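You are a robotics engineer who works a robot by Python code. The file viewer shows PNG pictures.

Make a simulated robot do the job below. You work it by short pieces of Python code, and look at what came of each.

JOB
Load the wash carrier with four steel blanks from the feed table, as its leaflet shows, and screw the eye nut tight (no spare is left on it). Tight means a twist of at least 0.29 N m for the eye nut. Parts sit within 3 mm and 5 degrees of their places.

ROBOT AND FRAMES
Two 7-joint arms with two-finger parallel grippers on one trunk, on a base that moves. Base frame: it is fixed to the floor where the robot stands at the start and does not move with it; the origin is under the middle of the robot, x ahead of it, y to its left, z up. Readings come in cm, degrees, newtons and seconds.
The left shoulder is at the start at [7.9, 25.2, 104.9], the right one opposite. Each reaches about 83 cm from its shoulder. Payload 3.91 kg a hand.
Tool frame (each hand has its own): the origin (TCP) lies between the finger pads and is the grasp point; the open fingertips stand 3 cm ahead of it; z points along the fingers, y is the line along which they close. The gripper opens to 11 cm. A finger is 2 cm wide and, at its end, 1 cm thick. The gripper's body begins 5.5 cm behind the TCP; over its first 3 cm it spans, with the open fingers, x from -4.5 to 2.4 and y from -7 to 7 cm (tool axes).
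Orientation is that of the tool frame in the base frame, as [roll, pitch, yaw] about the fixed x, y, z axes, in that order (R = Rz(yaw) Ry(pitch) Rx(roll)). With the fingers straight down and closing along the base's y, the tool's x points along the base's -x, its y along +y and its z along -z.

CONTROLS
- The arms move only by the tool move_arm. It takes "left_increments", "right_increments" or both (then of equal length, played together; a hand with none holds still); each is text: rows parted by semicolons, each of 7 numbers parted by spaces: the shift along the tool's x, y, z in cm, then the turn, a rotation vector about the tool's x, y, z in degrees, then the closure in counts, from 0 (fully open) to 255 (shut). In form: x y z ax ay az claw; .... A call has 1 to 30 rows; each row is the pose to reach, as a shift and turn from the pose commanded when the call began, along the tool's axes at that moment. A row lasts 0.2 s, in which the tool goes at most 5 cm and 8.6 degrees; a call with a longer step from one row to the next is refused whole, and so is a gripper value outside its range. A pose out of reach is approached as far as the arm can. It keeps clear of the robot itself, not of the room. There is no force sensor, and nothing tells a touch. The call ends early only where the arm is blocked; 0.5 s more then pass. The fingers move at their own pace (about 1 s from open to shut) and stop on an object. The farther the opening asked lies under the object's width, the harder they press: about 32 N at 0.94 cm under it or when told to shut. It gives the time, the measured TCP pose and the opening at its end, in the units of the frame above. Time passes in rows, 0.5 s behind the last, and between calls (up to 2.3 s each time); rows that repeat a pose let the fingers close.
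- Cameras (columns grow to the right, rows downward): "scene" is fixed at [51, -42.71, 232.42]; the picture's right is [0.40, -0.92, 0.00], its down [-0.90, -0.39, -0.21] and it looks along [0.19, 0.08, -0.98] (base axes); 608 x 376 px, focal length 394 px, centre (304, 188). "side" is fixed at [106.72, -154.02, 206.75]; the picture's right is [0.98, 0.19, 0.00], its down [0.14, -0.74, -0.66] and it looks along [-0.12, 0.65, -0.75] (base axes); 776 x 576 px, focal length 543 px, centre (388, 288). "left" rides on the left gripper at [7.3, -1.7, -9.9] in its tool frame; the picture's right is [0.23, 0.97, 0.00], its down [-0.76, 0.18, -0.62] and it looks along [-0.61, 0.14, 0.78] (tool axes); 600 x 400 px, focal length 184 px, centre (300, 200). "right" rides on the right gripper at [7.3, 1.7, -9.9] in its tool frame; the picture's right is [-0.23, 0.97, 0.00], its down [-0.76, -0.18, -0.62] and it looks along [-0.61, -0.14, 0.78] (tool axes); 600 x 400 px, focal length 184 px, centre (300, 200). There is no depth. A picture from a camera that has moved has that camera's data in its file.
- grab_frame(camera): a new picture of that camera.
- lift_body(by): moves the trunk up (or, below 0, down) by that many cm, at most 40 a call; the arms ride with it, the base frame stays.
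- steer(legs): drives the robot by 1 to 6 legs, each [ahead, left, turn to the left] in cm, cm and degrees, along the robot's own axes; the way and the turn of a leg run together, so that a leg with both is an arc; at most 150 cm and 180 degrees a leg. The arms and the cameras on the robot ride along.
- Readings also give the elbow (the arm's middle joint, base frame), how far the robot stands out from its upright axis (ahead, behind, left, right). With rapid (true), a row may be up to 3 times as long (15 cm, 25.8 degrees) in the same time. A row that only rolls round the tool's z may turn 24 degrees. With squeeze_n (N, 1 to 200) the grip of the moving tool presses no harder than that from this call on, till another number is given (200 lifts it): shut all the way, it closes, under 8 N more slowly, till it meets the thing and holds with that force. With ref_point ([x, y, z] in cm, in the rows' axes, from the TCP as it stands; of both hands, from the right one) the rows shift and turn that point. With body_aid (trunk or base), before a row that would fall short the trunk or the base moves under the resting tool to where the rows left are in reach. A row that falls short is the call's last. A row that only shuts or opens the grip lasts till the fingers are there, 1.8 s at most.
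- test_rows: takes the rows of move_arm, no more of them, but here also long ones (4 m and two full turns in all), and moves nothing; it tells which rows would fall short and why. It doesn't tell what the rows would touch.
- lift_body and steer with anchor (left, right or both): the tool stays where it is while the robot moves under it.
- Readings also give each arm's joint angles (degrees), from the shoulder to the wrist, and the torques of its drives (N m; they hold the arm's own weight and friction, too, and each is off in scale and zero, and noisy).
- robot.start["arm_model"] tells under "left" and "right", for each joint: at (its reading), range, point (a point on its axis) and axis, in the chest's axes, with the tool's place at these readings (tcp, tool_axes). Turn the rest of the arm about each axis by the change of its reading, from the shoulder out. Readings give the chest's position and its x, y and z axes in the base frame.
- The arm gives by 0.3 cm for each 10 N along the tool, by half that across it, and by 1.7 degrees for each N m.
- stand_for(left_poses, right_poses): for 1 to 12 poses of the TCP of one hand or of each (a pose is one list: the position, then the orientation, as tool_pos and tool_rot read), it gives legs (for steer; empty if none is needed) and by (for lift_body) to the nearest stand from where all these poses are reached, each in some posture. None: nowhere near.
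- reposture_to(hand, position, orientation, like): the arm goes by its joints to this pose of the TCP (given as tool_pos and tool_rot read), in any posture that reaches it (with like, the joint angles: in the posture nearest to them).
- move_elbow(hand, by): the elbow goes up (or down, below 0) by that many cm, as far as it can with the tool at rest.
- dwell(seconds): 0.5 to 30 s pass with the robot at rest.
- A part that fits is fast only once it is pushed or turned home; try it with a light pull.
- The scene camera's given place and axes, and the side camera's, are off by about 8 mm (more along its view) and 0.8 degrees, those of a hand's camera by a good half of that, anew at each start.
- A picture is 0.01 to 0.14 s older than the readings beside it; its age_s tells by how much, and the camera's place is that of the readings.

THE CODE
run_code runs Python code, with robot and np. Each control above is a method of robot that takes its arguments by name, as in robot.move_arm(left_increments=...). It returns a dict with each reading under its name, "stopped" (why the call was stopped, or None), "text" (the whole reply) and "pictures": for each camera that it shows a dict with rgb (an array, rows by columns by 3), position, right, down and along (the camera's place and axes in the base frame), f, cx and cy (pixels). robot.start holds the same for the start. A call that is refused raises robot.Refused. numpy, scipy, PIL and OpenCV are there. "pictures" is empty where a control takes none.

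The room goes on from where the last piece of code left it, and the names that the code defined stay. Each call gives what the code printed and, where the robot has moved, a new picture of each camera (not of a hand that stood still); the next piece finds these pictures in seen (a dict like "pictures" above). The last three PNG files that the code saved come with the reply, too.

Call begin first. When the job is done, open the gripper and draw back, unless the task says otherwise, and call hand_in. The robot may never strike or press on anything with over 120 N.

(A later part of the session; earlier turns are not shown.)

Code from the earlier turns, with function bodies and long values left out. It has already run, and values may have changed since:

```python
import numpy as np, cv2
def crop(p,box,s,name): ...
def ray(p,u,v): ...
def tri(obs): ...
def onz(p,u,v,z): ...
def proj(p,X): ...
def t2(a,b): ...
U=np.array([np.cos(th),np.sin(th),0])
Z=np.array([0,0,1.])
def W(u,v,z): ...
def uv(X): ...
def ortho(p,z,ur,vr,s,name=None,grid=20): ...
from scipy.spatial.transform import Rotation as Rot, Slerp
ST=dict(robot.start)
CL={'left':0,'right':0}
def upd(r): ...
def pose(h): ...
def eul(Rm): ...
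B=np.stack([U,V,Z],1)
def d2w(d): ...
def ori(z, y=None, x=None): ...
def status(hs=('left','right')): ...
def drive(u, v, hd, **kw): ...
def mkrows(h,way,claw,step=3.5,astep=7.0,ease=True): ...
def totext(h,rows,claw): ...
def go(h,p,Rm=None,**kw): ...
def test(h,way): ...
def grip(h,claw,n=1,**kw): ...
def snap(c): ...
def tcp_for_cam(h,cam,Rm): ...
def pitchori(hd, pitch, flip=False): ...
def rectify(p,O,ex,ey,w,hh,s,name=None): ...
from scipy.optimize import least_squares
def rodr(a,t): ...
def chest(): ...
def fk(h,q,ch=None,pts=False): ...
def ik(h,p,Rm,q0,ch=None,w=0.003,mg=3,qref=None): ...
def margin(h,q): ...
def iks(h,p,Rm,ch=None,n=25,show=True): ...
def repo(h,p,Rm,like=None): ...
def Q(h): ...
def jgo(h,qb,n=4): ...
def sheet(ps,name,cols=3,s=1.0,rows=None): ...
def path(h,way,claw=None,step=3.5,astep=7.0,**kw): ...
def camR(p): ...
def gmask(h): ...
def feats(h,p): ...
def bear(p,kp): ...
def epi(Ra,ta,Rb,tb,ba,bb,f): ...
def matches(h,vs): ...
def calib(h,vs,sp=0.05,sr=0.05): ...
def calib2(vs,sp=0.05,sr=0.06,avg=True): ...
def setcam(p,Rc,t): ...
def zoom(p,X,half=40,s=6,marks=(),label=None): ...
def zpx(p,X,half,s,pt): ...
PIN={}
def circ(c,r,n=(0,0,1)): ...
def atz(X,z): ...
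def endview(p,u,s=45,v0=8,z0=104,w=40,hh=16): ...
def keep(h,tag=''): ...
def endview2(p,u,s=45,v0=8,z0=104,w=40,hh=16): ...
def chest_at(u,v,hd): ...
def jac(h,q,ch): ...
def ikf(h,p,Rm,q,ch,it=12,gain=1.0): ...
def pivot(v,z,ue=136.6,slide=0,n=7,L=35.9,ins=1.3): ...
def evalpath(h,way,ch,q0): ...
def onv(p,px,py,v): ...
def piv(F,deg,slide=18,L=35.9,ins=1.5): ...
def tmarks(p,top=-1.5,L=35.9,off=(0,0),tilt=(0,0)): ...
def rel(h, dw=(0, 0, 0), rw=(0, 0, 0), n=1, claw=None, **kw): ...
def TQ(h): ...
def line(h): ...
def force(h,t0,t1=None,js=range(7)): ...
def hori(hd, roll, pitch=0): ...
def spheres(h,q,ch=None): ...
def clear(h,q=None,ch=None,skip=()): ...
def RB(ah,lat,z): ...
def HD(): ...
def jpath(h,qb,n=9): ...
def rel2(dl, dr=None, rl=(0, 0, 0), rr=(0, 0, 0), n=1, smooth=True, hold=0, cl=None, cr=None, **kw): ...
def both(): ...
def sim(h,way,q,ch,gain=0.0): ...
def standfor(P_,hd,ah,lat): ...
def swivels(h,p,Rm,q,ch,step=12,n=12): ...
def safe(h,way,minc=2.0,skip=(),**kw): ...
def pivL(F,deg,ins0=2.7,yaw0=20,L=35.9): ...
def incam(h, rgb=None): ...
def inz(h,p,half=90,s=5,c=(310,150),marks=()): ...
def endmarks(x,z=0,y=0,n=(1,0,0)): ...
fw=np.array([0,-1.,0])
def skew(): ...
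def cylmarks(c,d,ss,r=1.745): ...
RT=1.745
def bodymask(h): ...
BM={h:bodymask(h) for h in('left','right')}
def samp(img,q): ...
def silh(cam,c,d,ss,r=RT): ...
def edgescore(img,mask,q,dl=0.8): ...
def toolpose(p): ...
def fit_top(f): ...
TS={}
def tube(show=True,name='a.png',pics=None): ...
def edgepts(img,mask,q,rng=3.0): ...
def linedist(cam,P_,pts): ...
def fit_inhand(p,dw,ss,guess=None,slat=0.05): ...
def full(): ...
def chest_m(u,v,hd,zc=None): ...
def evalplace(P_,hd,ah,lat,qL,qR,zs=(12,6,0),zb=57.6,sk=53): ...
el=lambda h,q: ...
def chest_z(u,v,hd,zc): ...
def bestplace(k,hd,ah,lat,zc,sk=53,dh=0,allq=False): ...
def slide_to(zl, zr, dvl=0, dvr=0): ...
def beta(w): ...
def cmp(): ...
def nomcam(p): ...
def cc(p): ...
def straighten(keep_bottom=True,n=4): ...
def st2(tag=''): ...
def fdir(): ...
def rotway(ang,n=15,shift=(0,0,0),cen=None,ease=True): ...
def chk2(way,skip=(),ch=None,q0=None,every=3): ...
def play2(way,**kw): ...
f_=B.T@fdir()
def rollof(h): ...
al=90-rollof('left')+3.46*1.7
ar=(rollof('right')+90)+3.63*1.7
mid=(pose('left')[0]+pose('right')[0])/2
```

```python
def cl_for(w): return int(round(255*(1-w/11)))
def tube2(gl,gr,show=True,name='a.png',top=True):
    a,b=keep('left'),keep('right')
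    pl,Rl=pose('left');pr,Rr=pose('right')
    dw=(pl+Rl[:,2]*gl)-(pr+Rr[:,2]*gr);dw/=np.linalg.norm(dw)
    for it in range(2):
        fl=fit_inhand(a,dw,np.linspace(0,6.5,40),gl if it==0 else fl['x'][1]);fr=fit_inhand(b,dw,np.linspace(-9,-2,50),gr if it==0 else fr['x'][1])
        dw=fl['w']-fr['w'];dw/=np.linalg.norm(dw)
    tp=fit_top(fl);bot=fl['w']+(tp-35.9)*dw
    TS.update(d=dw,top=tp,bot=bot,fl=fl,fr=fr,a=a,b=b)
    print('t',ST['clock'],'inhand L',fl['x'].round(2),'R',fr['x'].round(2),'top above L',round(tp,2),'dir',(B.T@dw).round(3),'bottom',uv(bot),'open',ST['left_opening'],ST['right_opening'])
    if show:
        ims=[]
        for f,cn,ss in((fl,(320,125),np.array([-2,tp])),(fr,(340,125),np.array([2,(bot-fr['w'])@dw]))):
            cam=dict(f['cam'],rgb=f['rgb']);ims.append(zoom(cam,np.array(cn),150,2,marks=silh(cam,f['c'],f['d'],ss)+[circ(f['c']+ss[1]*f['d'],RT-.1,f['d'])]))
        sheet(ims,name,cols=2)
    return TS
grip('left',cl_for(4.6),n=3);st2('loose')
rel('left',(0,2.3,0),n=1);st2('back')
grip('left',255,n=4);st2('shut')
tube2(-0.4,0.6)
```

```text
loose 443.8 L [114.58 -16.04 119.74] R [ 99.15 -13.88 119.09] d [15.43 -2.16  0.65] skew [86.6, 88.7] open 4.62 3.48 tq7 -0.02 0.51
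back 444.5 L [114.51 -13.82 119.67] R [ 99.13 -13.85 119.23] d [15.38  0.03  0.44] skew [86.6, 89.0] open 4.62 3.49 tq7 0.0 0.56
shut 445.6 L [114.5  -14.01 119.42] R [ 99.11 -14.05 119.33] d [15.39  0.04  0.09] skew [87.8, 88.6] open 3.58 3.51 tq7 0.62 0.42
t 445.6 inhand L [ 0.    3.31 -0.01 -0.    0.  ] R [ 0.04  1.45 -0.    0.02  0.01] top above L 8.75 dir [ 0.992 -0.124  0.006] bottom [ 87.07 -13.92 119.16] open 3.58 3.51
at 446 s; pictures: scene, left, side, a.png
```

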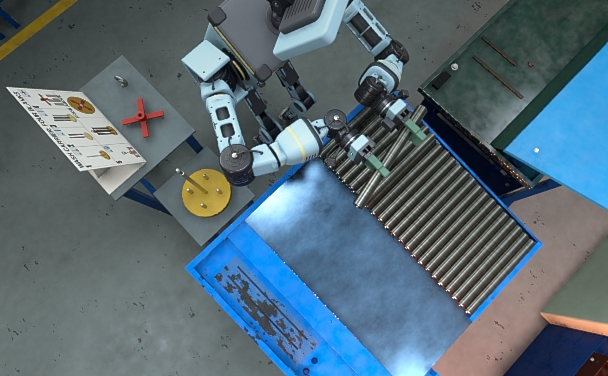

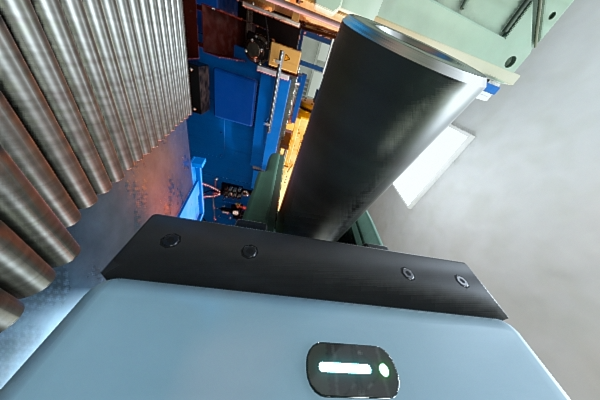

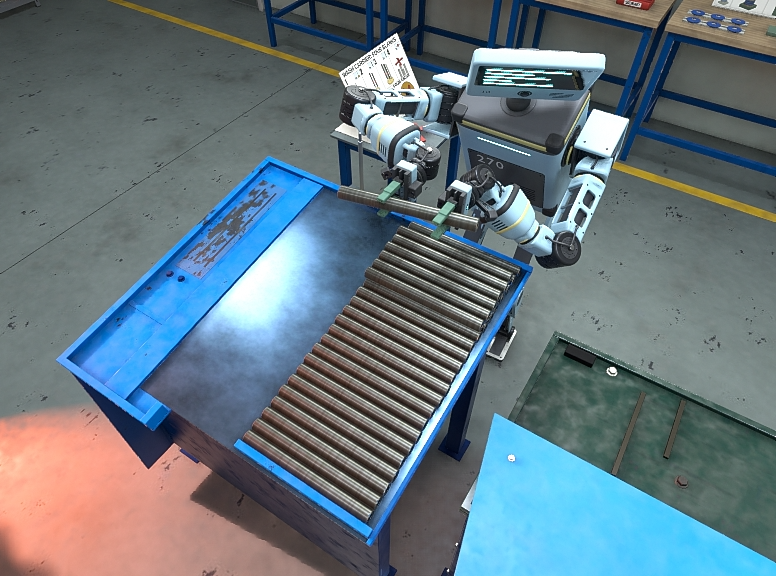

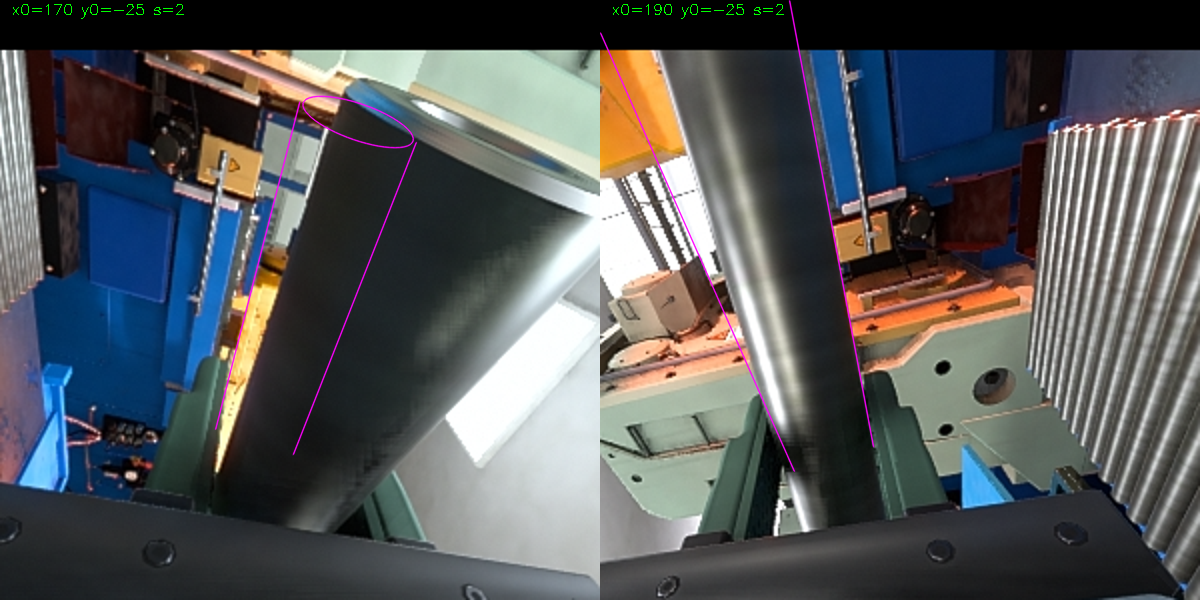

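```python
def tube2(gl=None,gr=None,show=True,name='a.png',pics=None,wd=0.6):
    a,b=pics or (keep('left'),keep('right'))
    pl,Rl=toolpose(a);pr,Rr=toolpose(b);IM={'left':a['rgb'].astype(np.float32),'right':b['rgb'].astype(np.float32)}
    SS={'left':np.linspace(0,6,30),'right':np.linspace(-9,-2,30)}
    def sc(x,dl=1.0):
        dw=(pl+Rl[:,2]*x[0])-(pr+Rr[:,2]*x[1]);dw/=np.linalg.norm(dw);s=1
        for h,Rm,g in(('left',Rl,x[0]),('right',Rr,x[1])):
            cam=incam(h)
            for P_ in silh(cam,np.array([0,0,g]),Rm.T@dw,SS[h]): s*=max(1e-3,edgescore(IM[h],BM[h],proj(cam,P_),dl))
        return s
    GL=np.arange(-3.4,2.1,.15) if gl is None else gl+np.arange(-wd,wd+.01,.1)
    GR=np.arange(-2.5,2.1,.15) if gr is None else gr+np.arange(-wd,wd+.01,.1)
    _,gl,gr=max((sc((x,y)),x,y) for x in GL for y in GR)
    dw=(pl+Rl[:,2]*gl)-(pr+Rr[:,2]*gr);dw/=np.linalg.norm(dw)
    fs=[]
    for h,p,Rm,g,pp in(('left',pl,Rl,gl,a),('right',pr,Rr,gr,b)):
        fs.append(dict(c=np.array([0,0,g]),d=Rm.T@dw,x=np.array([0,g]),w=p+Rm[:,2]*g,cam=incam(h),img=np.log(IM[h]+20)*60,h=h,rgb=pp['rgb']))
    fl,fr=fs
    tp=fit_top(fl);bot=fl['w']+(tp-35.9)*dw
    TS.update(d=dw,top=tp,bot=bot,fl=fl,fr=fr,a=a,b=b)
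    print('t',ST['clock'],'depth L',round(gl,2),'R',round(gr,2),'top above L',round(tp,2),'dir',(B.T@dw).round(3),'bottom',uv(bot),'open',ST['left_opening'],ST['right_opening'])
    if show:
        ims=[]
        for f,cn,ss in((fl,(330,135),np.array([-2,tp])),(fr,(340,135),np.array([2,(bot-fr['w'])@dw]))):
            cam=dict(f['cam'],rgb=f['rgb']);ims.append(zoom(cam,np.array(cn),150,2,marks=silh(cam,f['c'],f['d'],ss)+[circ(f['c']+ss[1]*f['d'],RT-.1,f['d'])]))
        sheet(ims,name,cols=2)
    return TS
tube2(name='b.png',pics=(TS['a'],TS['b']))
rel('left',(0,-2.9,0),n=4);st2('fwd')
rel2((0,0,0),rr=fw*8,n=4,cl=cl_for(4.4));st2('loose')
R0=pose('left')[1];rows=[]
zz=[1,2,1,0,1,2,1,0,1,2,1,0]
for i,x in enumerate(zz):
    d=R0.T@B@np.array([x,2.4*(i+1)/len(zz),0]);rows.append('%.3f %.3f %.3f 0 0 0 %d'%(*d,CL['left']))
upd(robot.move_arm(left_increments='; '.join(rows)));st2('zig')
rel2((0,0,0),rr=-fw*8,n=4,cl=255);st2('shut')
tube2()
```

```text
t 445.6 depth L -2.5 R 0.95 top above L 7.95 dir [0.976 0.217 0.009] bottom [ 87.19 -17.57 119.16] open 3.58 3.51
fwd 446.8 L [114.76 -16.83 119.58] R [ 99.15 -13.89 119.38] d [15.61 -2.94  0.2 ] skew [87.9, 88.6] open 3.6 3.51 tq7 0.7 0.35
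loose 448.5 L [114.48 -16.71 119.75] R [ 99.17 -13.96 119.47] d [15.31 -2.75  0.28] skew [86.6, 81.2] open 4.41 3.83 tq7 0.07 0.78
zig 451.9 L [114.61 -14.3  119.72] R [ 99.13 -13.93 119.46] d [15.48 -0.37  0.26] skew [86.6, 77.3] open 4.41 4.01 tq7 0.02 0.76
shut 453.2 L [114.62 -14.32 119.69] R [ 99.33 -13.86 119.54] d [15.29 -0.46  0.15] skew [87.6, 84.3] open 3.57 3.67 tq7 0.73 0.51
t 453.2 depth L 0.05 R 1.4 top above L 8.49 dir [0.998 0.055 0.011] bottom [ 87.18 -15.87 119.3 ] open 3.57 3.67
at 453 s; pictures: scene, right, left, side, b.png, a.png
```

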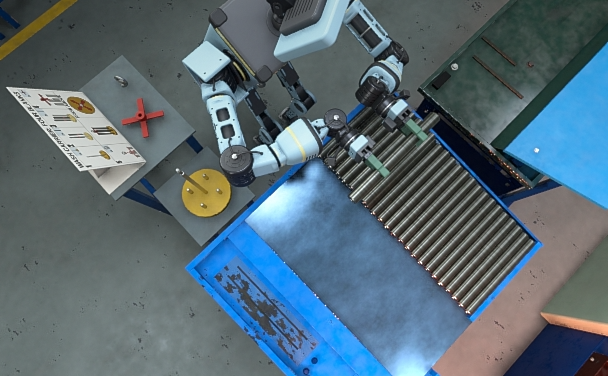

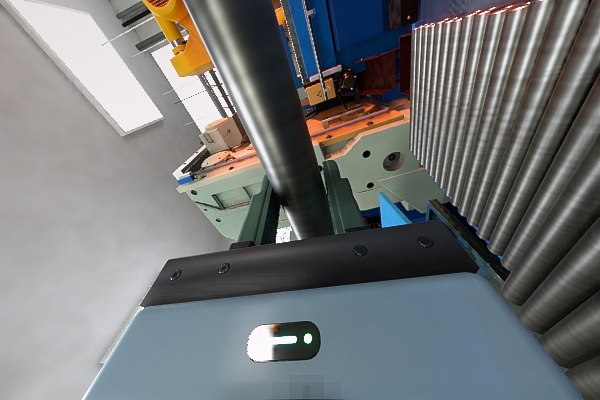

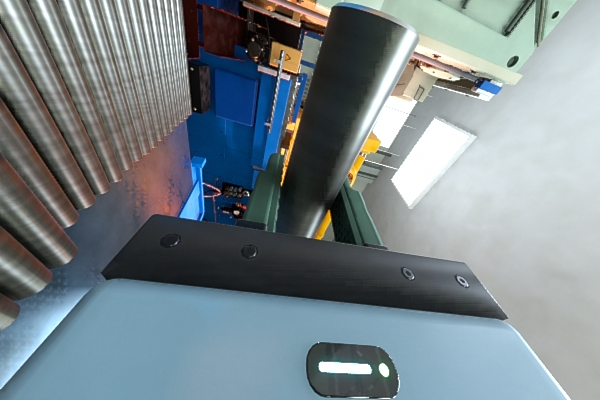

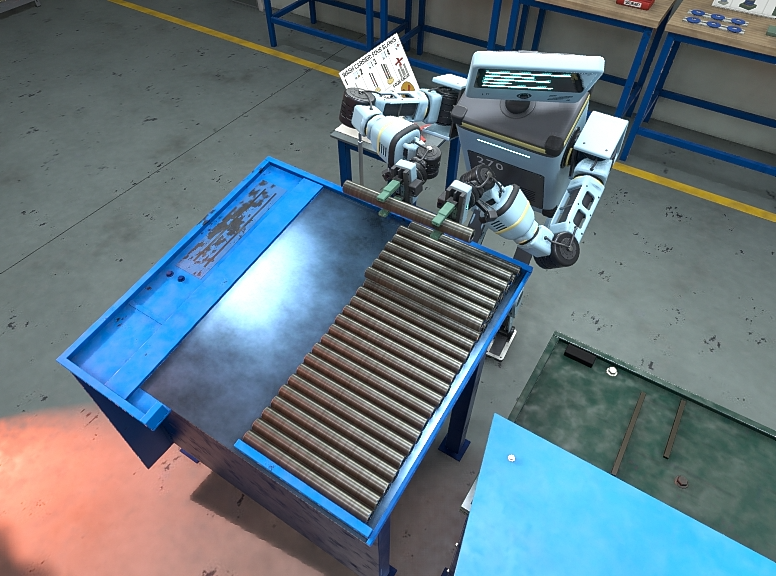

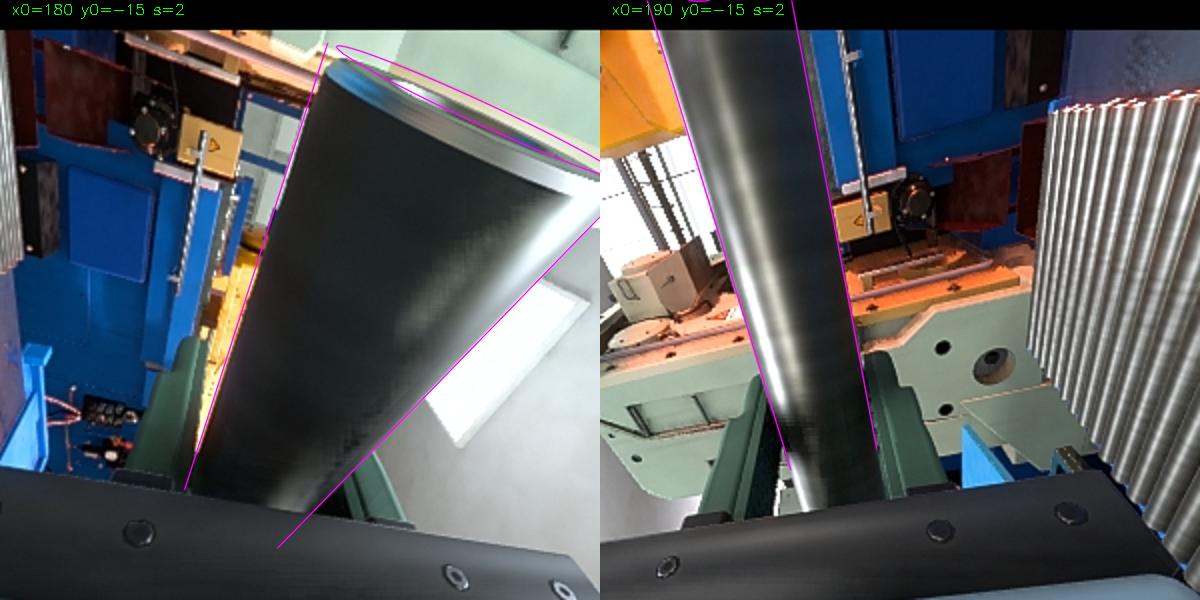

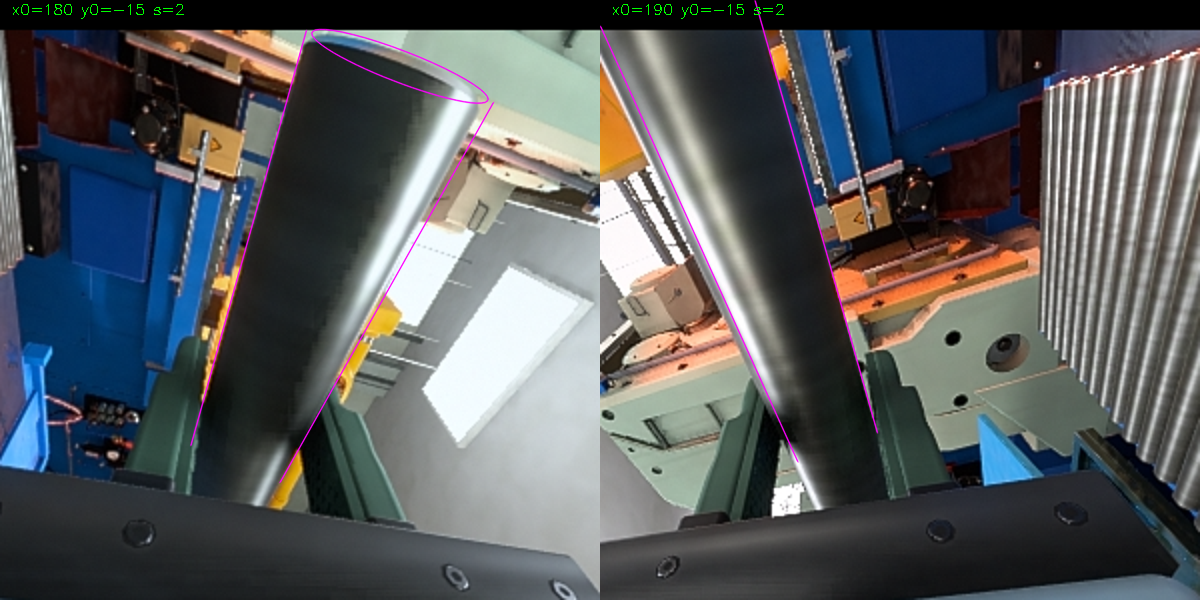

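```python
def zig(h,ax,amp,endx,dep,strokes=6):
    # ax: unit vector along the blank (uvz); dep: shift along the fingers
    R0=pose(h)[1];xs=[]
    for i in range(strokes): xs+= [amp/2,amp] if i%2==0 else [amp/2,0]
    xs+=[endx/2,endx];rows=[]
    for i,x in enumerate(xs):
        d=R0.T@B@(np.array(ax)*x)+np.array([0,0,dep*(i+1)/len(xs)]);rows.append('%.3f %.3f %.3f 0 0 0 %d'%(*d,CL[h]))
    return upd(robot.move_arm(**{h+'_increments':'; '.join(rows)}))
print(rollof('left'),rollof('right'))
rel2((0,0,0),rl=-fw*9,rr=fw*(rollof('right')+90),n=4,cr=cl_for(4.1));st2('loose');print(rollof('left'),rollof('right'))
zig('right',-(B.T@TS['d']),2.4,1.4,1.8,strokes=8);st2('zig');print(rollof('left'),rollof('right'))
rel2((0,0,0),rl=-fw*(90-rollof('left')),n=4,cr=255);st2('shut');print(rollof('left'),rollof('right'))
tube2()
```

```text
92.00059671349638 -95.501632221724
loose 454.5 L [114.6  -14.17 119.59] R [ 99.14 -13.89 119.3 ] d [15.46 -0.28  0.29] skew [79.6, 88.6] open 4.0 4.16 tq7 1.06 -0.15
100.40099172311902 -89.5998970205697
zig 458.6 L [114.57 -14.23 119.58] R [ 97.79 -15.82 119.16] d [16.78  1.59  0.42] skew [79.2, 88.5] open 4.0 4.16 tq7 0.89 -0.13
100.70192669478412 -89.39982085349135
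shut 459.8 L [114.55 -14.38 119.49] R [ 97.77 -15.85 119.2 ] d [16.78  1.47  0.29] skew [88.7, 88.3] open 3.53 3.46 tq7 0.54 -0.63
90.60011058502067 -90.40017612774886
t 459.8 depth L -0.1 R 1.25 top above L 8.09 dir [0.987 0.162 0.023] bottom [ 87.09 -18.78 118.85] open 3.53 3.46
at 460 s; pictures: scene, right, side, a.png
```

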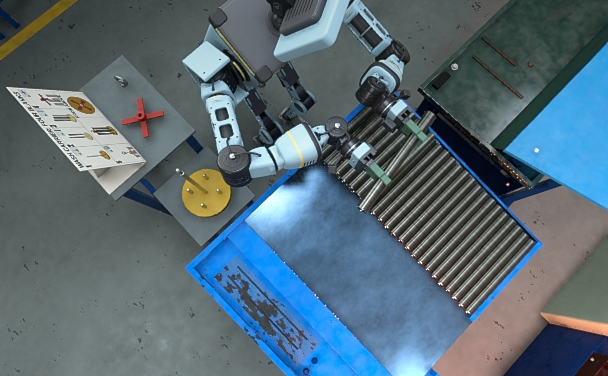

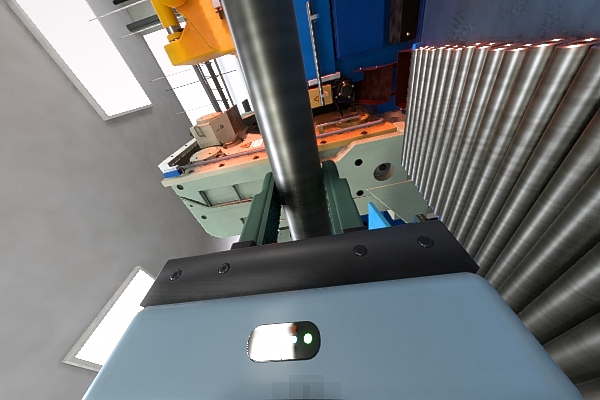

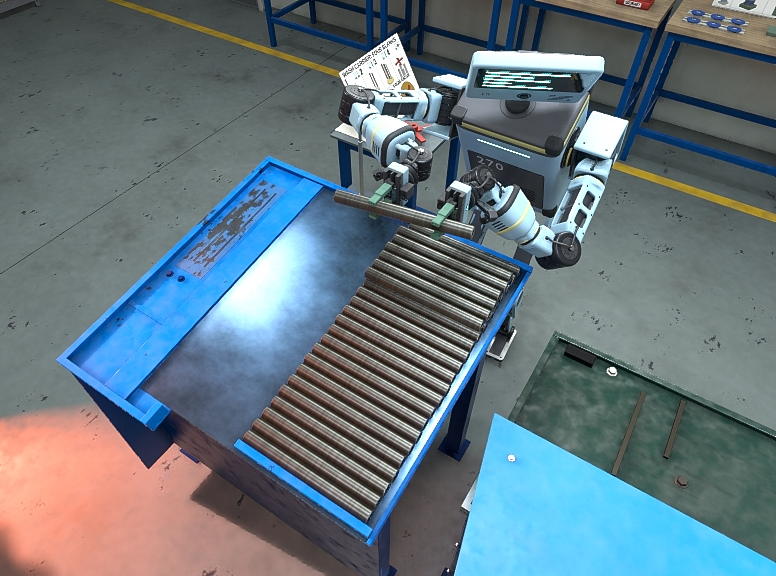

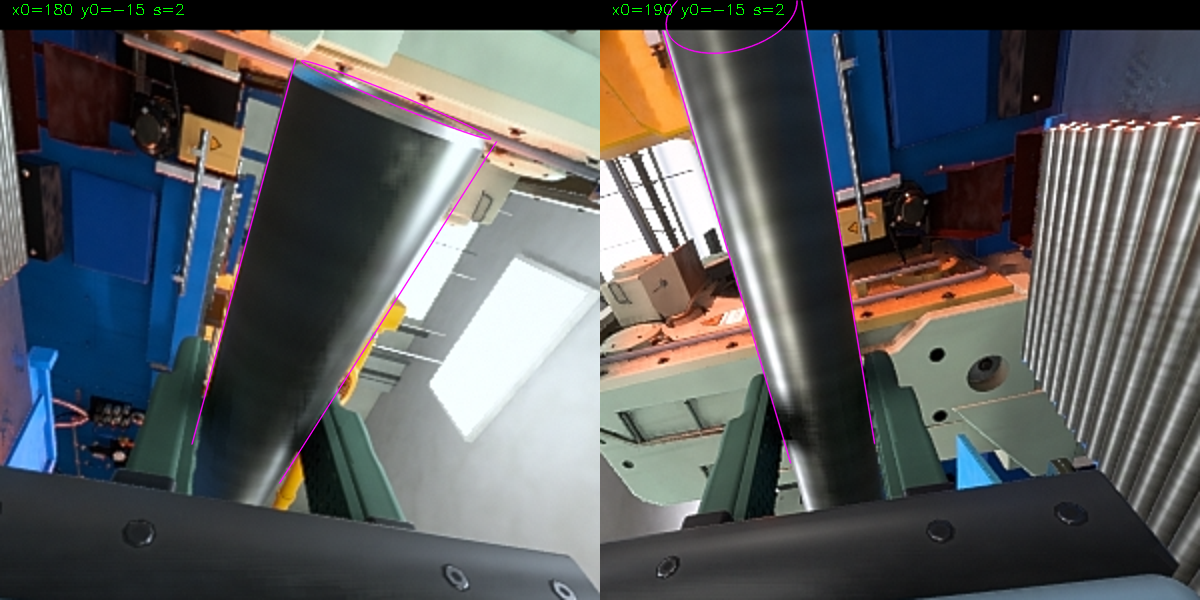

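```python
rel('right',(0,2.8,0),n=4);st2('swing')
grip('left',cl_for(4.0),n=2)
rel('left',(-2.0,0,0),n=3);grip('left',255,n=2);st2('left in')
rel2((0,0,0),rl=-fw*30,n=8);st2('roll');print(rollof('left'),rollof('right'))
grip('right',cl_for(5.0),n=3);st2('loose')
rel('right',(0,-1.5,0),n=2);st2('deeper')
grip('right',255,n=3)
rel2((0,0,0),rl=-fw*(90-rollof('left')-1.7*(TQ('left')[6]-0.4)),n=8);st2('back');print(rollof('left'),rollof('right'))
tube2()
```

```text
swing 461.0 L [114.78 -14.32 119.53] R [ 97.76 -12.93 119.34] d [17.02 -1.39  0.19] skew [89.0, 88.4] open 3.54 3.51 tq7 0.78 -0.69
left in 463.4 L [112.61 -14.5  119.41] R [ 97.72 -12.94 119.28] d [14.89 -1.56  0.13] skew [88.9, 88.4] open 3.52 3.47 tq7 0.6 -0.61
roll 465.3 L [112.59 -14.27 119.44] R [ 97.81 -13.01 119.35] d [14.78 -1.26  0.09] skew [61.5, 88.9] open 5.05 3.47 tq7 1.78 -0.25
118.50527022263856 -89.79996313593021
loose 466.9 L [112.66 -14.37 119.47] R [ 97.86 -12.72 119.41] d [14.8  -1.65  0.06] skew [61.4, 88.4] open 5.01 4.98 tq7 1.68 -0.15
deeper 467.8 L [112.67 -14.37 119.45] R [ 97.93 -14.17 119.39] d [14.74 -0.2   0.06] skew [61.4, 88.4] open 5.01 4.98 tq7 1.58 -0.12
back 470.8 L [112.59 -14.24 119.51] R [ 97.83 -14.29 119.29] d [14.76  0.05  0.22] skew [88.9, 88.5] open 3.51 3.52 tq7 0.62 -0.77
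89.89998156785278 -90.60017914650867
t 470.8 depth L -0.85 R 1.1 top above L 10.67 dir [0.992 0.127 0.013] bottom [ 87.59 -16.62 119.17] open 3.51 3.52
at 471 s; pictures: scene, right, left, side, a.png
```

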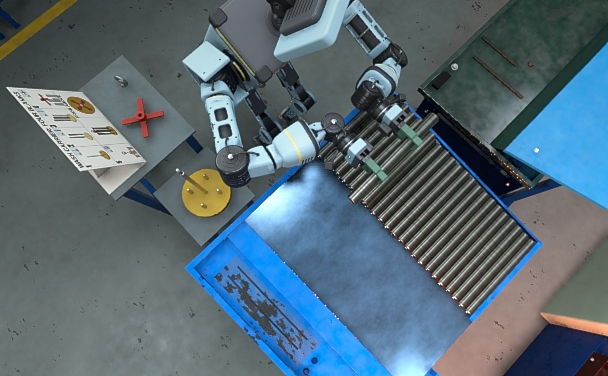

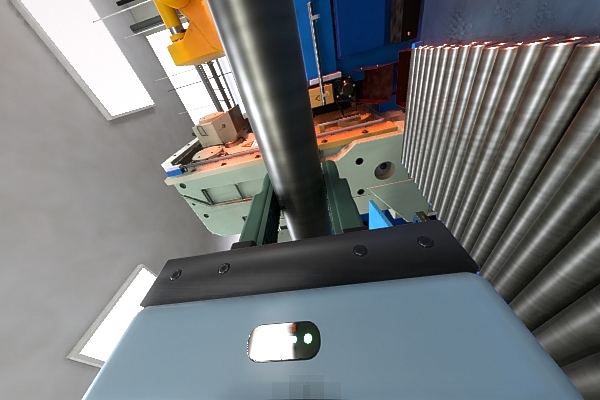

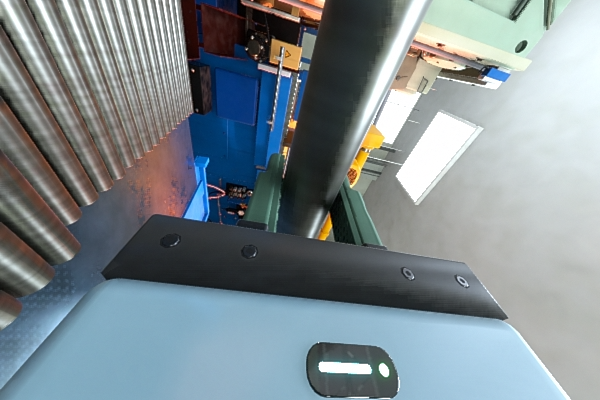

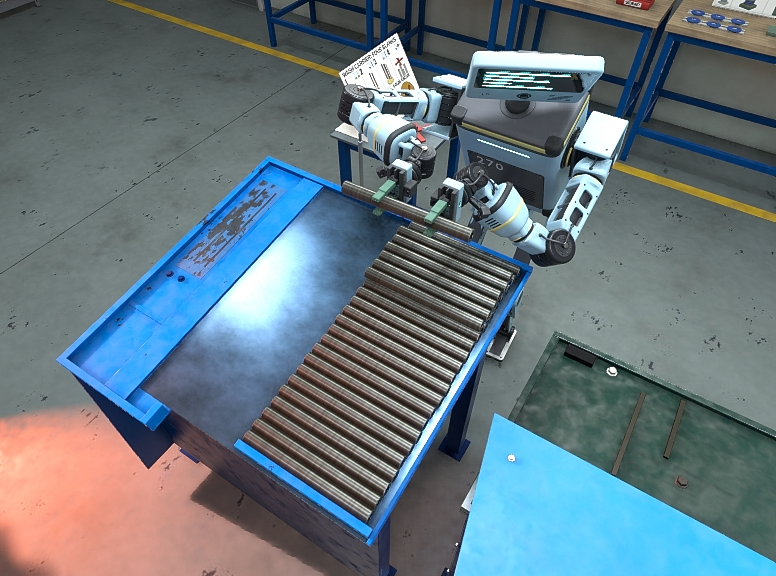

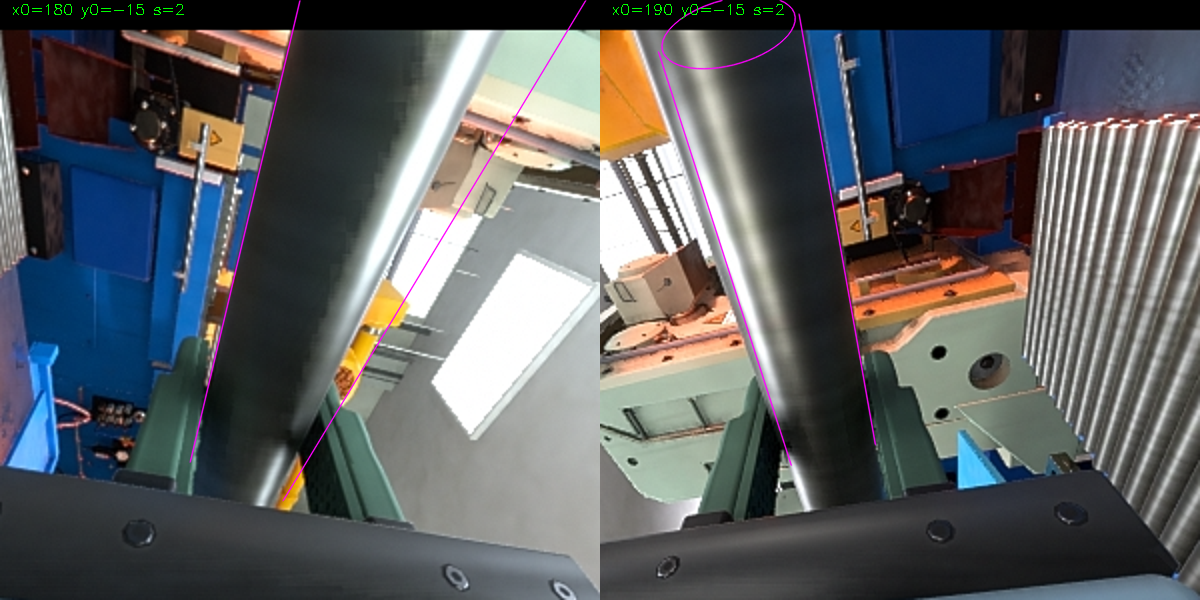

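```python
def tube3(ptsL,ptsR,pics=None,name='a.png'):
    a,b=pics or (TS['a'],TS['b']);pl,Rl=toolpose(a);pr,Rr=toolpose(b)
    def ax(x): 
        cl,cr=np.array([0,x[2],x[0]]),np.array([0,x[3],x[1]]);dw=(pl+Rl@cl)-(pr+Rr@cr);return cl,cr,dw/np.linalg.norm(dw)
    def f(x):
        cl,cr,dw=ax(x);r=[]
        for h,Rm,c,pts in(('left',Rl,cl,ptsL),('right',Rr,cr,ptsR)):
            cam=incam(h);d=Rm.T@dw
            for px in pts:
                o,e=ray(cam,*px);n=np.cross(e,d);n/=np.linalg.norm(n);r.append((abs((c-o)@n)-RT)/0.03)
        return np.r_[r,x[2]/.08,x[3]/.08]
    s=least_squares(f,[0,0,0,0.]);cl,cr,dw=ax(s.x);print('depth L,R, lat',s.x.round(2),'res',s.fun.round(1),'dir',(B.T@dw).round(3))
    ims=[]
    for h,Rm,c,p,cn,ss in(('left',Rl,cl,a,(330,135),np.array([-2,10.])),('right',Rr,cr,b,(290,135),np.array([2,-10.]))):
        cam=dict(incam(h),rgb=p['rgb']);ims.append(zoom(cam,np.array(cn),150,2,marks=silh(cam,c,Rm.T@dw,ss)))
    sheet(ims,name,cols=2)
tube3([(325.5,2),(432,2),(286,182),(345,181)],[(208,2),(293,2),(272,175),(322,160)])
```

```text
depth L,R, lat [0.21 0.64 0.09 0.05] res [ 2.1 -1.5 -5.4  2.1  1.8 -2.3 -4.1  3.6  1.1  0.7] dir [0.999 0.025 0.021]
at 471 s; pictures: a.png
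```

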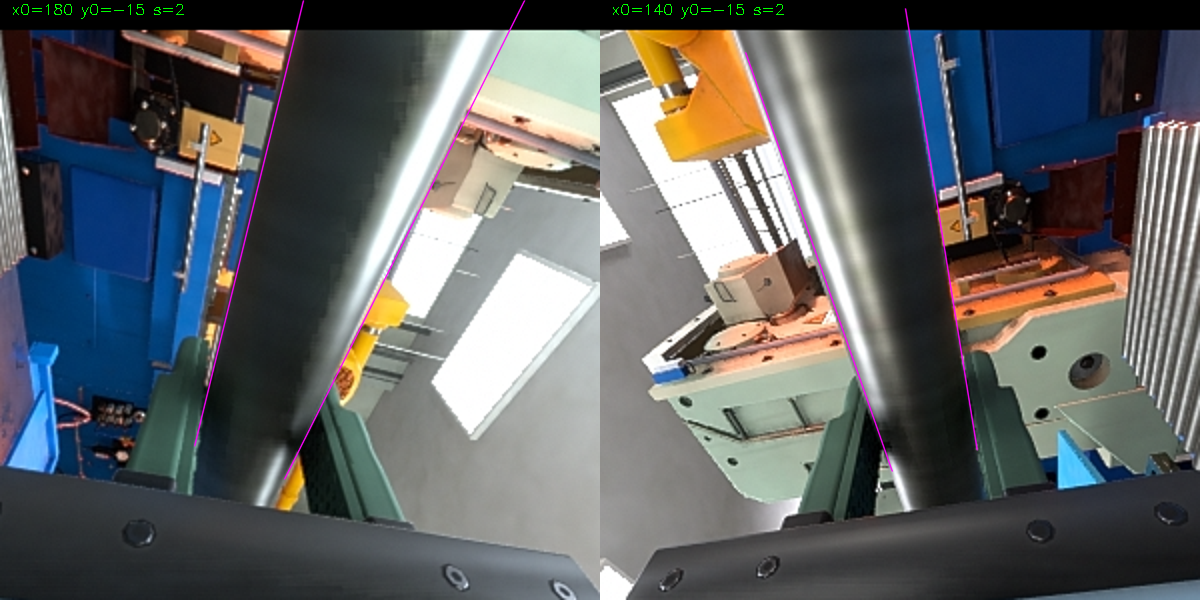

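```python
PT=57.6;RH=11.5;SEP=14.8;SK=50
def placeway(k,hd,back,zb=66.0,sk=SK,dz=0):
    P_=uv(PIN[k]);a=np.radians(hd);f=np.array([np.cos(a),np.sin(a),0]);l=np.array([-np.sin(a),np.cos(a),0]);zz=np.array([0,0,1.])
    c=np.array([P_[0],P_[1],zb+RH+SEP/2]);c0=c-back*f+dz*zz;way={}
    for h,sg,r0 in(('left',1,90),('right',-1,270)):
        w=[(c0+sg*SEP/2*l,r0),(c0+sg*SEP/2*l,r0-sg*sk/2),(c0+sg*SEP/2*l,r0-sg*sk)]
        for t in(15,30,45,60,75,90):
            w.append((c0-dz*zz*t/90+sg*SEP/2*(l*np.cos(np.radians(t))+zz*np.sin(np.radians(t))),r0-sg*sk-t))
        e=c+sg*SEP/2*zz;ro=r0-90-sg*sk
        w+=[(e-back*f*2/3,ro),(e-back*f/3,ro),(e,ro),(e-zz*4,ro),(e-zz*(zb-PT),ro)]
        way[h]=[(W(*p),hori(hd,r)) for p,r in w]
    return way
def evalway(h,way,q,ch,skip=()):
    qs=sim(h,way,q,ch);cs=[clear(h,qq,ch,skip=skip)[0] for qq,e in qs];i=int(np.argmin([c[0] for c in cs]))
    return cs[i],i,min(margin(h,qq) for qq,e in qs),max(e for qq,e in qs),[qq for qq,e in qs]
def plan(k,hd,ah,lat,zc,back,dh=0,dz=0,verbose=False):
    P_=uv(PIN[k]);u,v=standfor(P_,hd+dh,ah,lat);ch=chest_z(u,v,hd+dh,zc);way=placeway(k,hd,back,dz=dz);out={}
    for h in way:
        p,Rm=way[h][0];q=sim(h,[(p,Rm)],QLEV[h],ch)[0][0];best=None
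        for qq in swivels(h,p,Rm,q,ch,step=14,n=7):
            c,i,mg,e,qs=evalway(h,way[h],qq,ch)
            el=float(fk(h,qq,ch,True)[2][3][2])
            if verbose: print(h,'elbow z %.0f'%el,c,i,'mg %.0f e %.1f'%(mg,e),qq.round())
            s=min(c[0],6)+min(mg,20)/5-100*(e>0.3)-100*(mg<6)
            if best is None or s>best[0]: best=(round(s,1),c,i,round(mg),round(el),qs)
        out[h]=best
    return out,(round(u,1),round(v,1)),ch
QLEV={h:Q(h).copy() for h in('left','right')}
import time;t0=time.time()
o,st,ch=plan('C',16,67,-9,113,18,verbose=True);print(st,time.time()-t0)
```

```text
left elbow z 99 (6.9, 'fore', 'leaf0') 11 mg 0 e 1.7 [  97.    4. -121.  103.  -21. -109.   26.]
left elbow z 96 (6.1, 'fore', 'leaf0') 11 mg 1 e 0.0 [  91.    7. -114.  103.  -28. -106.   19.]
left elbow z 93 (5.3, 'fore', 'leaf0') 11 mg 2 e 0.0 [  85.    9. -108.  103.  -35. -102.   13.]
left elbow z 90 (4.8, 'fore', 'leaf0') 11 mg 3 e 0.0 [  78.   11. -100.  103.  -41.  -98.    7.]
left elbow z 88 (4.7, 'fore', 'leaf0') 11 mg 4 e 0.0 [ 71.  12. -93. 103. -47. -93.   1.]
left elbow z 85 (5.1, 'fore', 'leaf0') 11 mg 7 e 0.0 [ 64.  12. -85. 103. -53. -87.  -3.]
left elbow z 83 (6.0, 'fore', 'leaf0') 11 mg 11 e 0.0 [ 57.  11. -78. 103. -58. -81.  -8.]
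left elbow z 82 (7.0, 'fore', 'leaf0') 11 mg 12 e 0.0 [ 50.   9. -70. 103. -62. -74. -12.]
left elbow z 80 (7.5, 'fore', 'upper') 13 mg 12 e 0.0 [ 43.   6. -63. 103. -67. -67. -15.]
left elbow z 79 (7.5, 'fore', 'upper') 13 mg 11 e 0.0 [ 37.   2. -56. 103. -72. -59. -19.]
left elbow z 79 (7.6, 'body', 'upper') 2 mg 7 e 0.0 [ 30.  -3. -49. 103. -76. -51. -21.]
left elbow z 79 (7.6, 'body', 'upper') 2 mg 2 e 0.0 [ 25.  -8. -43. 103. -81. -43. -24.]
left elbow z 80 (7.6, 'body', 'upper') 2 mg 0 e 0.8 [ 20. -14. -37. 103. -85. -35. -25.]
right elbow z 106 (2.5, 'upper', 'feed') 6 mg 0 e 2.0 [ 110.   27. -140.  121.  -27. -107.   41.]
right elbow z 103 (2.6, 'upper', 'feed') 6 mg 2 e 0.0 [ 104.   32. -133.  121.  -32. -104.   34.]
right elbow z 101 (3.1, 'upper', 'feed') 5 mg 9 e 0.0 [  98.   36. -125.  121.  -37. -100.   28.]
right elbow z 99 (3.7, 'upper', 'feed') 4 mg 14 e 0.0 [  91.   39. -117.  121.  -41.  -95.   23.]
right elbow z 96 (4.3, 'upper', 'feed') 2 mg 19 e 0.0 [  84.   41. -108.  121.  -44.  -91.   18.]
right elbow z 94 (4.9, 'cam', 'low') 13 mg 23 e 0.0 [ 76.  43. -99. 121. -47. -86.  13.]
right elbow z 92 (4.9, 'cam', 'low') 13 mg 23 e 0.0 [ 68.  43. -89. 121. -50. -82.   9.]
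right elbow z 90 (4.9, 'cam', 'low') 13 mg 23 e 0.0 [ 60.  43. -80. 121. -52. -77.   5.]
right elbow z 88 (4.9, 'cam', 'low') 13 mg 23 e 0.0 [ 52.  41. -71. 121. -55. -72.   1.]
right elbow z 86 (4.9, 'cam', 'low') 13 mg 23 e 0.0 [ 45.  39. -62. 121. -56. -66.  -3.]
right elbow z 84 (4.9, 'cam', 'low') 13 mg 23 e 0.0 [ 37.  35. -53. 121. -58. -60.  -7.]
(np.float64(-16.1), np.float64(30.6)) 2.437854528427124
at 471 s; pictures: none, as the robot has not moved
```

```python
def showplan(*a,**k):
    o,st,ch=plan(*a,**k);print(a,k,st,[(h,)+o[h][:5] for h in o]);return o,st,ch
t0=time.time()
for a,k in [(('C',16,67,-3,113,18),{}),(('C',16,67,3,113,18),{}),(('C',16,63,-6,113,18),{}),(('C',16,70,-6,113,18),{}),(('C',16,67,-6,108,18),{}),(('C',16,64,-6,118,18),{}),(('C',16,67,-6,113,18),dict(dh=-8)),(('C',16,67,-6,113,18),dict(dh=8)),(('C',10,67,-6,113,18),{}),(('C',22,67,-6,113,18),{})]:
    o,st,ch=showplan(*a,**k)
    qs=np.array(o['left'][5]);print('   L min',qs.min(0).round(),'max',qs.max(0).round())
print(time.time()-t0)
```

```text
('C', 16, 67, -3, 113, 18) {} (np.float64(-14.4), np.float64(24.9)) [('left', np.float64(9.6), (7.0, 'fore', 'upper'), 13, 18, 80), ('right', np.float64(8.0), (4.9, 'cam', 'low'), 13, 15, 87)]
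   L min [  40.    0.  -81.   64.  -64.  -91. -154.] max [ 80.  18. -59. 115. -38. -62. -16.]
('C', 16, 67, 3, 113, 18) {} (np.float64(-12.8), np.float64(19.1)) [('left', np.float64(10.0), (7.1, 'fore', 'upper'), 13, 21, 83), ('right', np.float64(-194.0), (6.0, 'body', 'upper'), 11, 0, 84)]
   L min [  43.   11.  -86.   74.  -59.  -94. -148.] max [ 84.  31. -61. 122. -33. -65. -10.]
('C', 16, 63, -6, 113, 18) {} (np.float64(-11.4), np.float64(28.8)) [('left', np.float64(8.4), (5.6, 'fore', 'upper'), 13, 14, 81), ('right', np.float64(8.9), (4.9, 'cam', 'low'), 13, 20, 87)]
   L min [  45.   -1.  -90.   69.  -65. -101. -152.] max [ 82.  16. -71. 116. -36. -71. -13.]
('C', 16, 70, -6, 113, 18) {} (np.float64(-18.2), np.float64(26.9)) [('left', np.float64(9.0), (7.6, 'body', 'upper'), 2, 15, 82), ('right', np.float64(-92.1), (5.4, 'cam', 'low'), 13, 13, 87)]
   L min [  51.   -8.  -90.   47.  -60.  -95. -144.] max [ 90.  15. -66. 107. -31. -60. -11.]
('C', 16, 67, -6, 108, 18) {} (np.float64(-15.3), np.float64(27.7)) [('left', np.float64(7.5), (4.9, 'fore', 'upper'), 13, 13, 75), ('right', np.float64(8.1), (4.9, 'cam', 'low'), 13, 16, 78)]
   L min [  46.   -1.  -82.   70.  -61.  -98. -159.] max [ 89.  13. -60. 118. -33. -67. -26.]
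('C', 16, 64, -6, 118, 18) {} (np.float64(-12.4), np.float64(28.6)) [('left', np.float64(9.1), (6.9, 'fore', 'leaf0'), 11, 16, 86), ('right', np.float64(-194.0), (6.0, 'body', 'upper'), 11, 0, 94)]
   L min [  41.   -7.  -91.   49.  -67.  -95. -144.] max [ 76.  16. -73. 106. -39. -64.  -3.]
('C', 16, 67, -6, 113, 18) {'dh': -8} (np.float64(-16.4), np.float64(37.1)) [('left', np.float64(8.4), (5.9, 'fore', 'leaf0'), 11, 13, 81), ('right', np.float64(8.9), (4.9, 'cam', 'low'), 13, 24, 98)]
   L min [  49.  -10.  -86.   50.  -67. -102. -149.] max [ 84.   7. -70. 103. -37. -71. -12.]
('C', 16, 67, -6, 113, 18) {'dh': 8} (np.float64(-12.9), np.float64(18.7)) [('left', np.float64(10.0), (7.6, 'body', 'upper'), 2, 20, 84), ('right', np.float64(7.9), (4.9, 'cam', 'low'), 13, 15, 83)]
   L min [  54.    0.  -99.   63.  -55.  -95. -139.] max [ 94.  25. -72. 116. -26. -62.  -7.]
('C', 10, 67, -6, 113, 18) {} (np.float64(-16.2), np.float64(34.7)) [('left', np.float64(8.9), (5.3, 'fore', 'upper'), 13, 18, 80), ('right', np.float64(8.9), (4.9, 'cam', 'low'), 13, 20, 93)]
   L min [  42.   -5.  -82.   58.  -66.  -91. -154.] max [ 81.  13. -61. 111. -39. -62. -16.]
('C', 22, 67, -6, 113, 18) {} (np.float64(-13.6), np.float64(20.9)) [('left', np.float64(9.6), (7.3, 'body', 'rod'), 11, 18, 80), ('right', np.float64(8.9), (4.9, 'cam', 'low'), 13, 21, 84)]
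   L min [  42.   -5.  -82.   58.  -66.  -91. -154.] max [ 81.  13. -61. 111. -39. -62. -16.]
27.23589849472046
at 471 s; pictures: none, as the robot has not moved
```

```python
drive(110,160,270);st2('1')
drive(-50,160,270);st2('2')
status()
```

```text
1 476.6 L [111.6   94.89 119.56] R [ 96.92  95.51 119.41] d [14.68 -0.62  0.15] skew [88.9, 88.7] open 3.51 3.52 tq7 0.6 -0.66
2 491.6 L [-49.57  94.44 119.29] R [-64.29  94.56 119.11] d [14.72 -0.12  0.18] skew [88.8, 88.4] open 3.49 3.48 tq7 0.28 -0.17
t 491.6 robot uv [-52.19 158.92] head_uv -89.9 trunk [-39.3, 12.1] out [67.4, 29.2, 33.1, 47.7] chest [-51.77 153.99 113.82]
left p [-49.57  94.44 119.29] x [ 1.    -0.012  0.007] y [-0.007 -0.019  1.   ] z [-0.012 -1.    -0.019] open 3.49 
   q [94.5, 5.8, -50.7, 100.9, -12.7, -81.9, -39.1] tq [26.62, -4.18, 9.49, 5.25, -2.17, 1.89, 0.28] elbow [-25.58 120.68 101.83]
right p [-64.29  94.56 119.11] x [-1.     0.028 -0.007] y [ 0.008  0.026 -1.   ] z [-0.028 -0.999 -0.026] open 3.48 
   q [136.7, 33.4, -101.1, 111.2, 15.1, -77.1, 6.1] tq [29.38, 0.56, 12.37, -5.49, -2.09, -0.73, -0.17] elbow [-92.74 124.1  121.99]
at 492 s; pictures: scene, right, left, side
```

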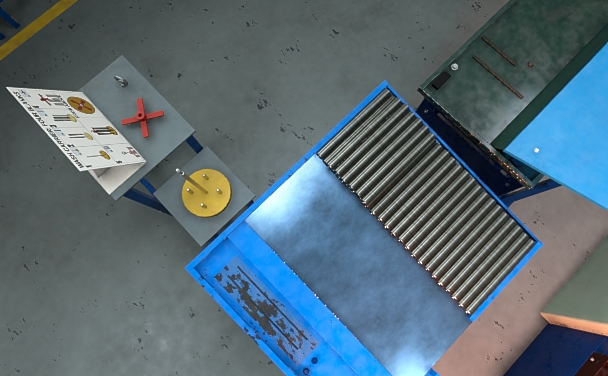

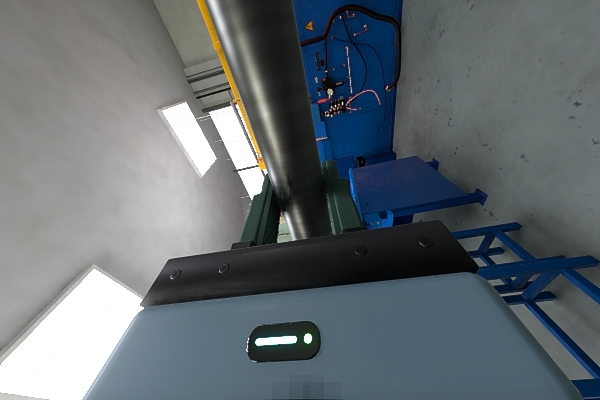

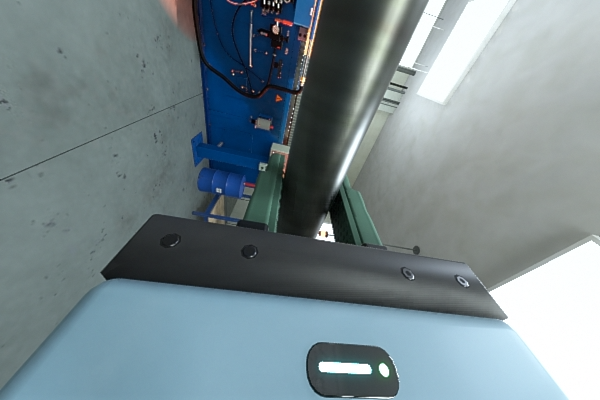

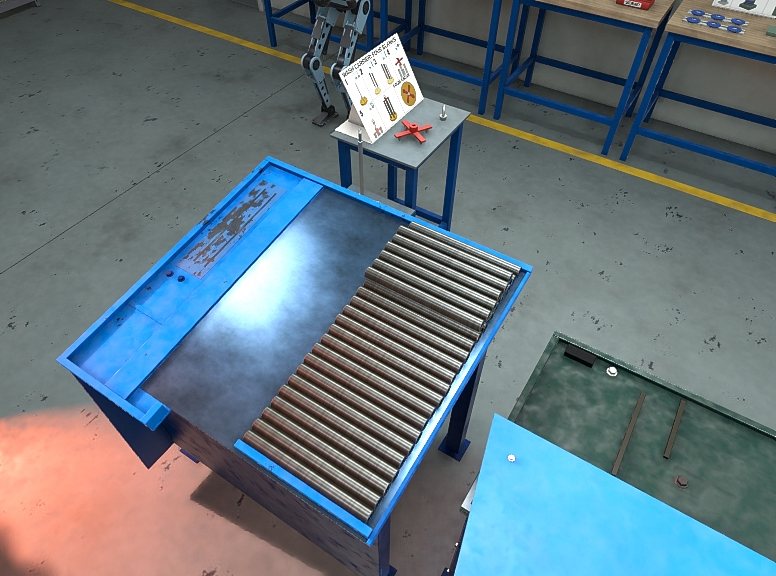

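```python
PC=uv(PIN['C']);HDG=18
su,sv=standfor(PC,HDG,66+28,-4);print(su,sv)
drive(su,sv,HDG);st2('3');status()
```

```text
-39.845380509244215 15.196628593935557
3 503.2 L [ 20.33  36.75 119.12] R [ 24.83  22.81 118.91] d [-4.5  13.94  0.21] skew [88.6, 88.4] open 3.49 3.48 tq7 0.09 -0.16
t 503.2 robot uv [-39.95  14.9 ] head_uv 18.3 trunk [-39.3, 12.1] out [67.4, 29.2, 33.1, 47.7] chest [-35.48  16.12 113.89]
left p [ 20.33  36.75 119.12] x [-0.296  0.955  0.009] y [ 0.024 -0.002  1.   ] z [ 0.955  0.296 -0.023] open 3.49 
   q [94.3, 5.9, -50.7, 101.1, -12.6, -81.8, -39.2] tq [26.65, -2.86, 9.02, 4.94, -2.05, 1.79, 0.09] elbow [-12.1   51.65 101.59]
right p [ 24.83  22.81 118.91] x [ 0.284 -0.959 -0.007] y [-0.027 -0.001 -1.   ] z [ 0.958  0.284 -0.026] open 3.48 
   q [136.5, 33.3, -101.2, 111.1, 14.8, -77.3, 6.3] tq [29.95, -0.69, 12.74, -4.37, -2.2, -0.25, -0.16] elbow [  5.47 -13.53 121.93]
at 503 s; pictures: scene, right, left, side
```

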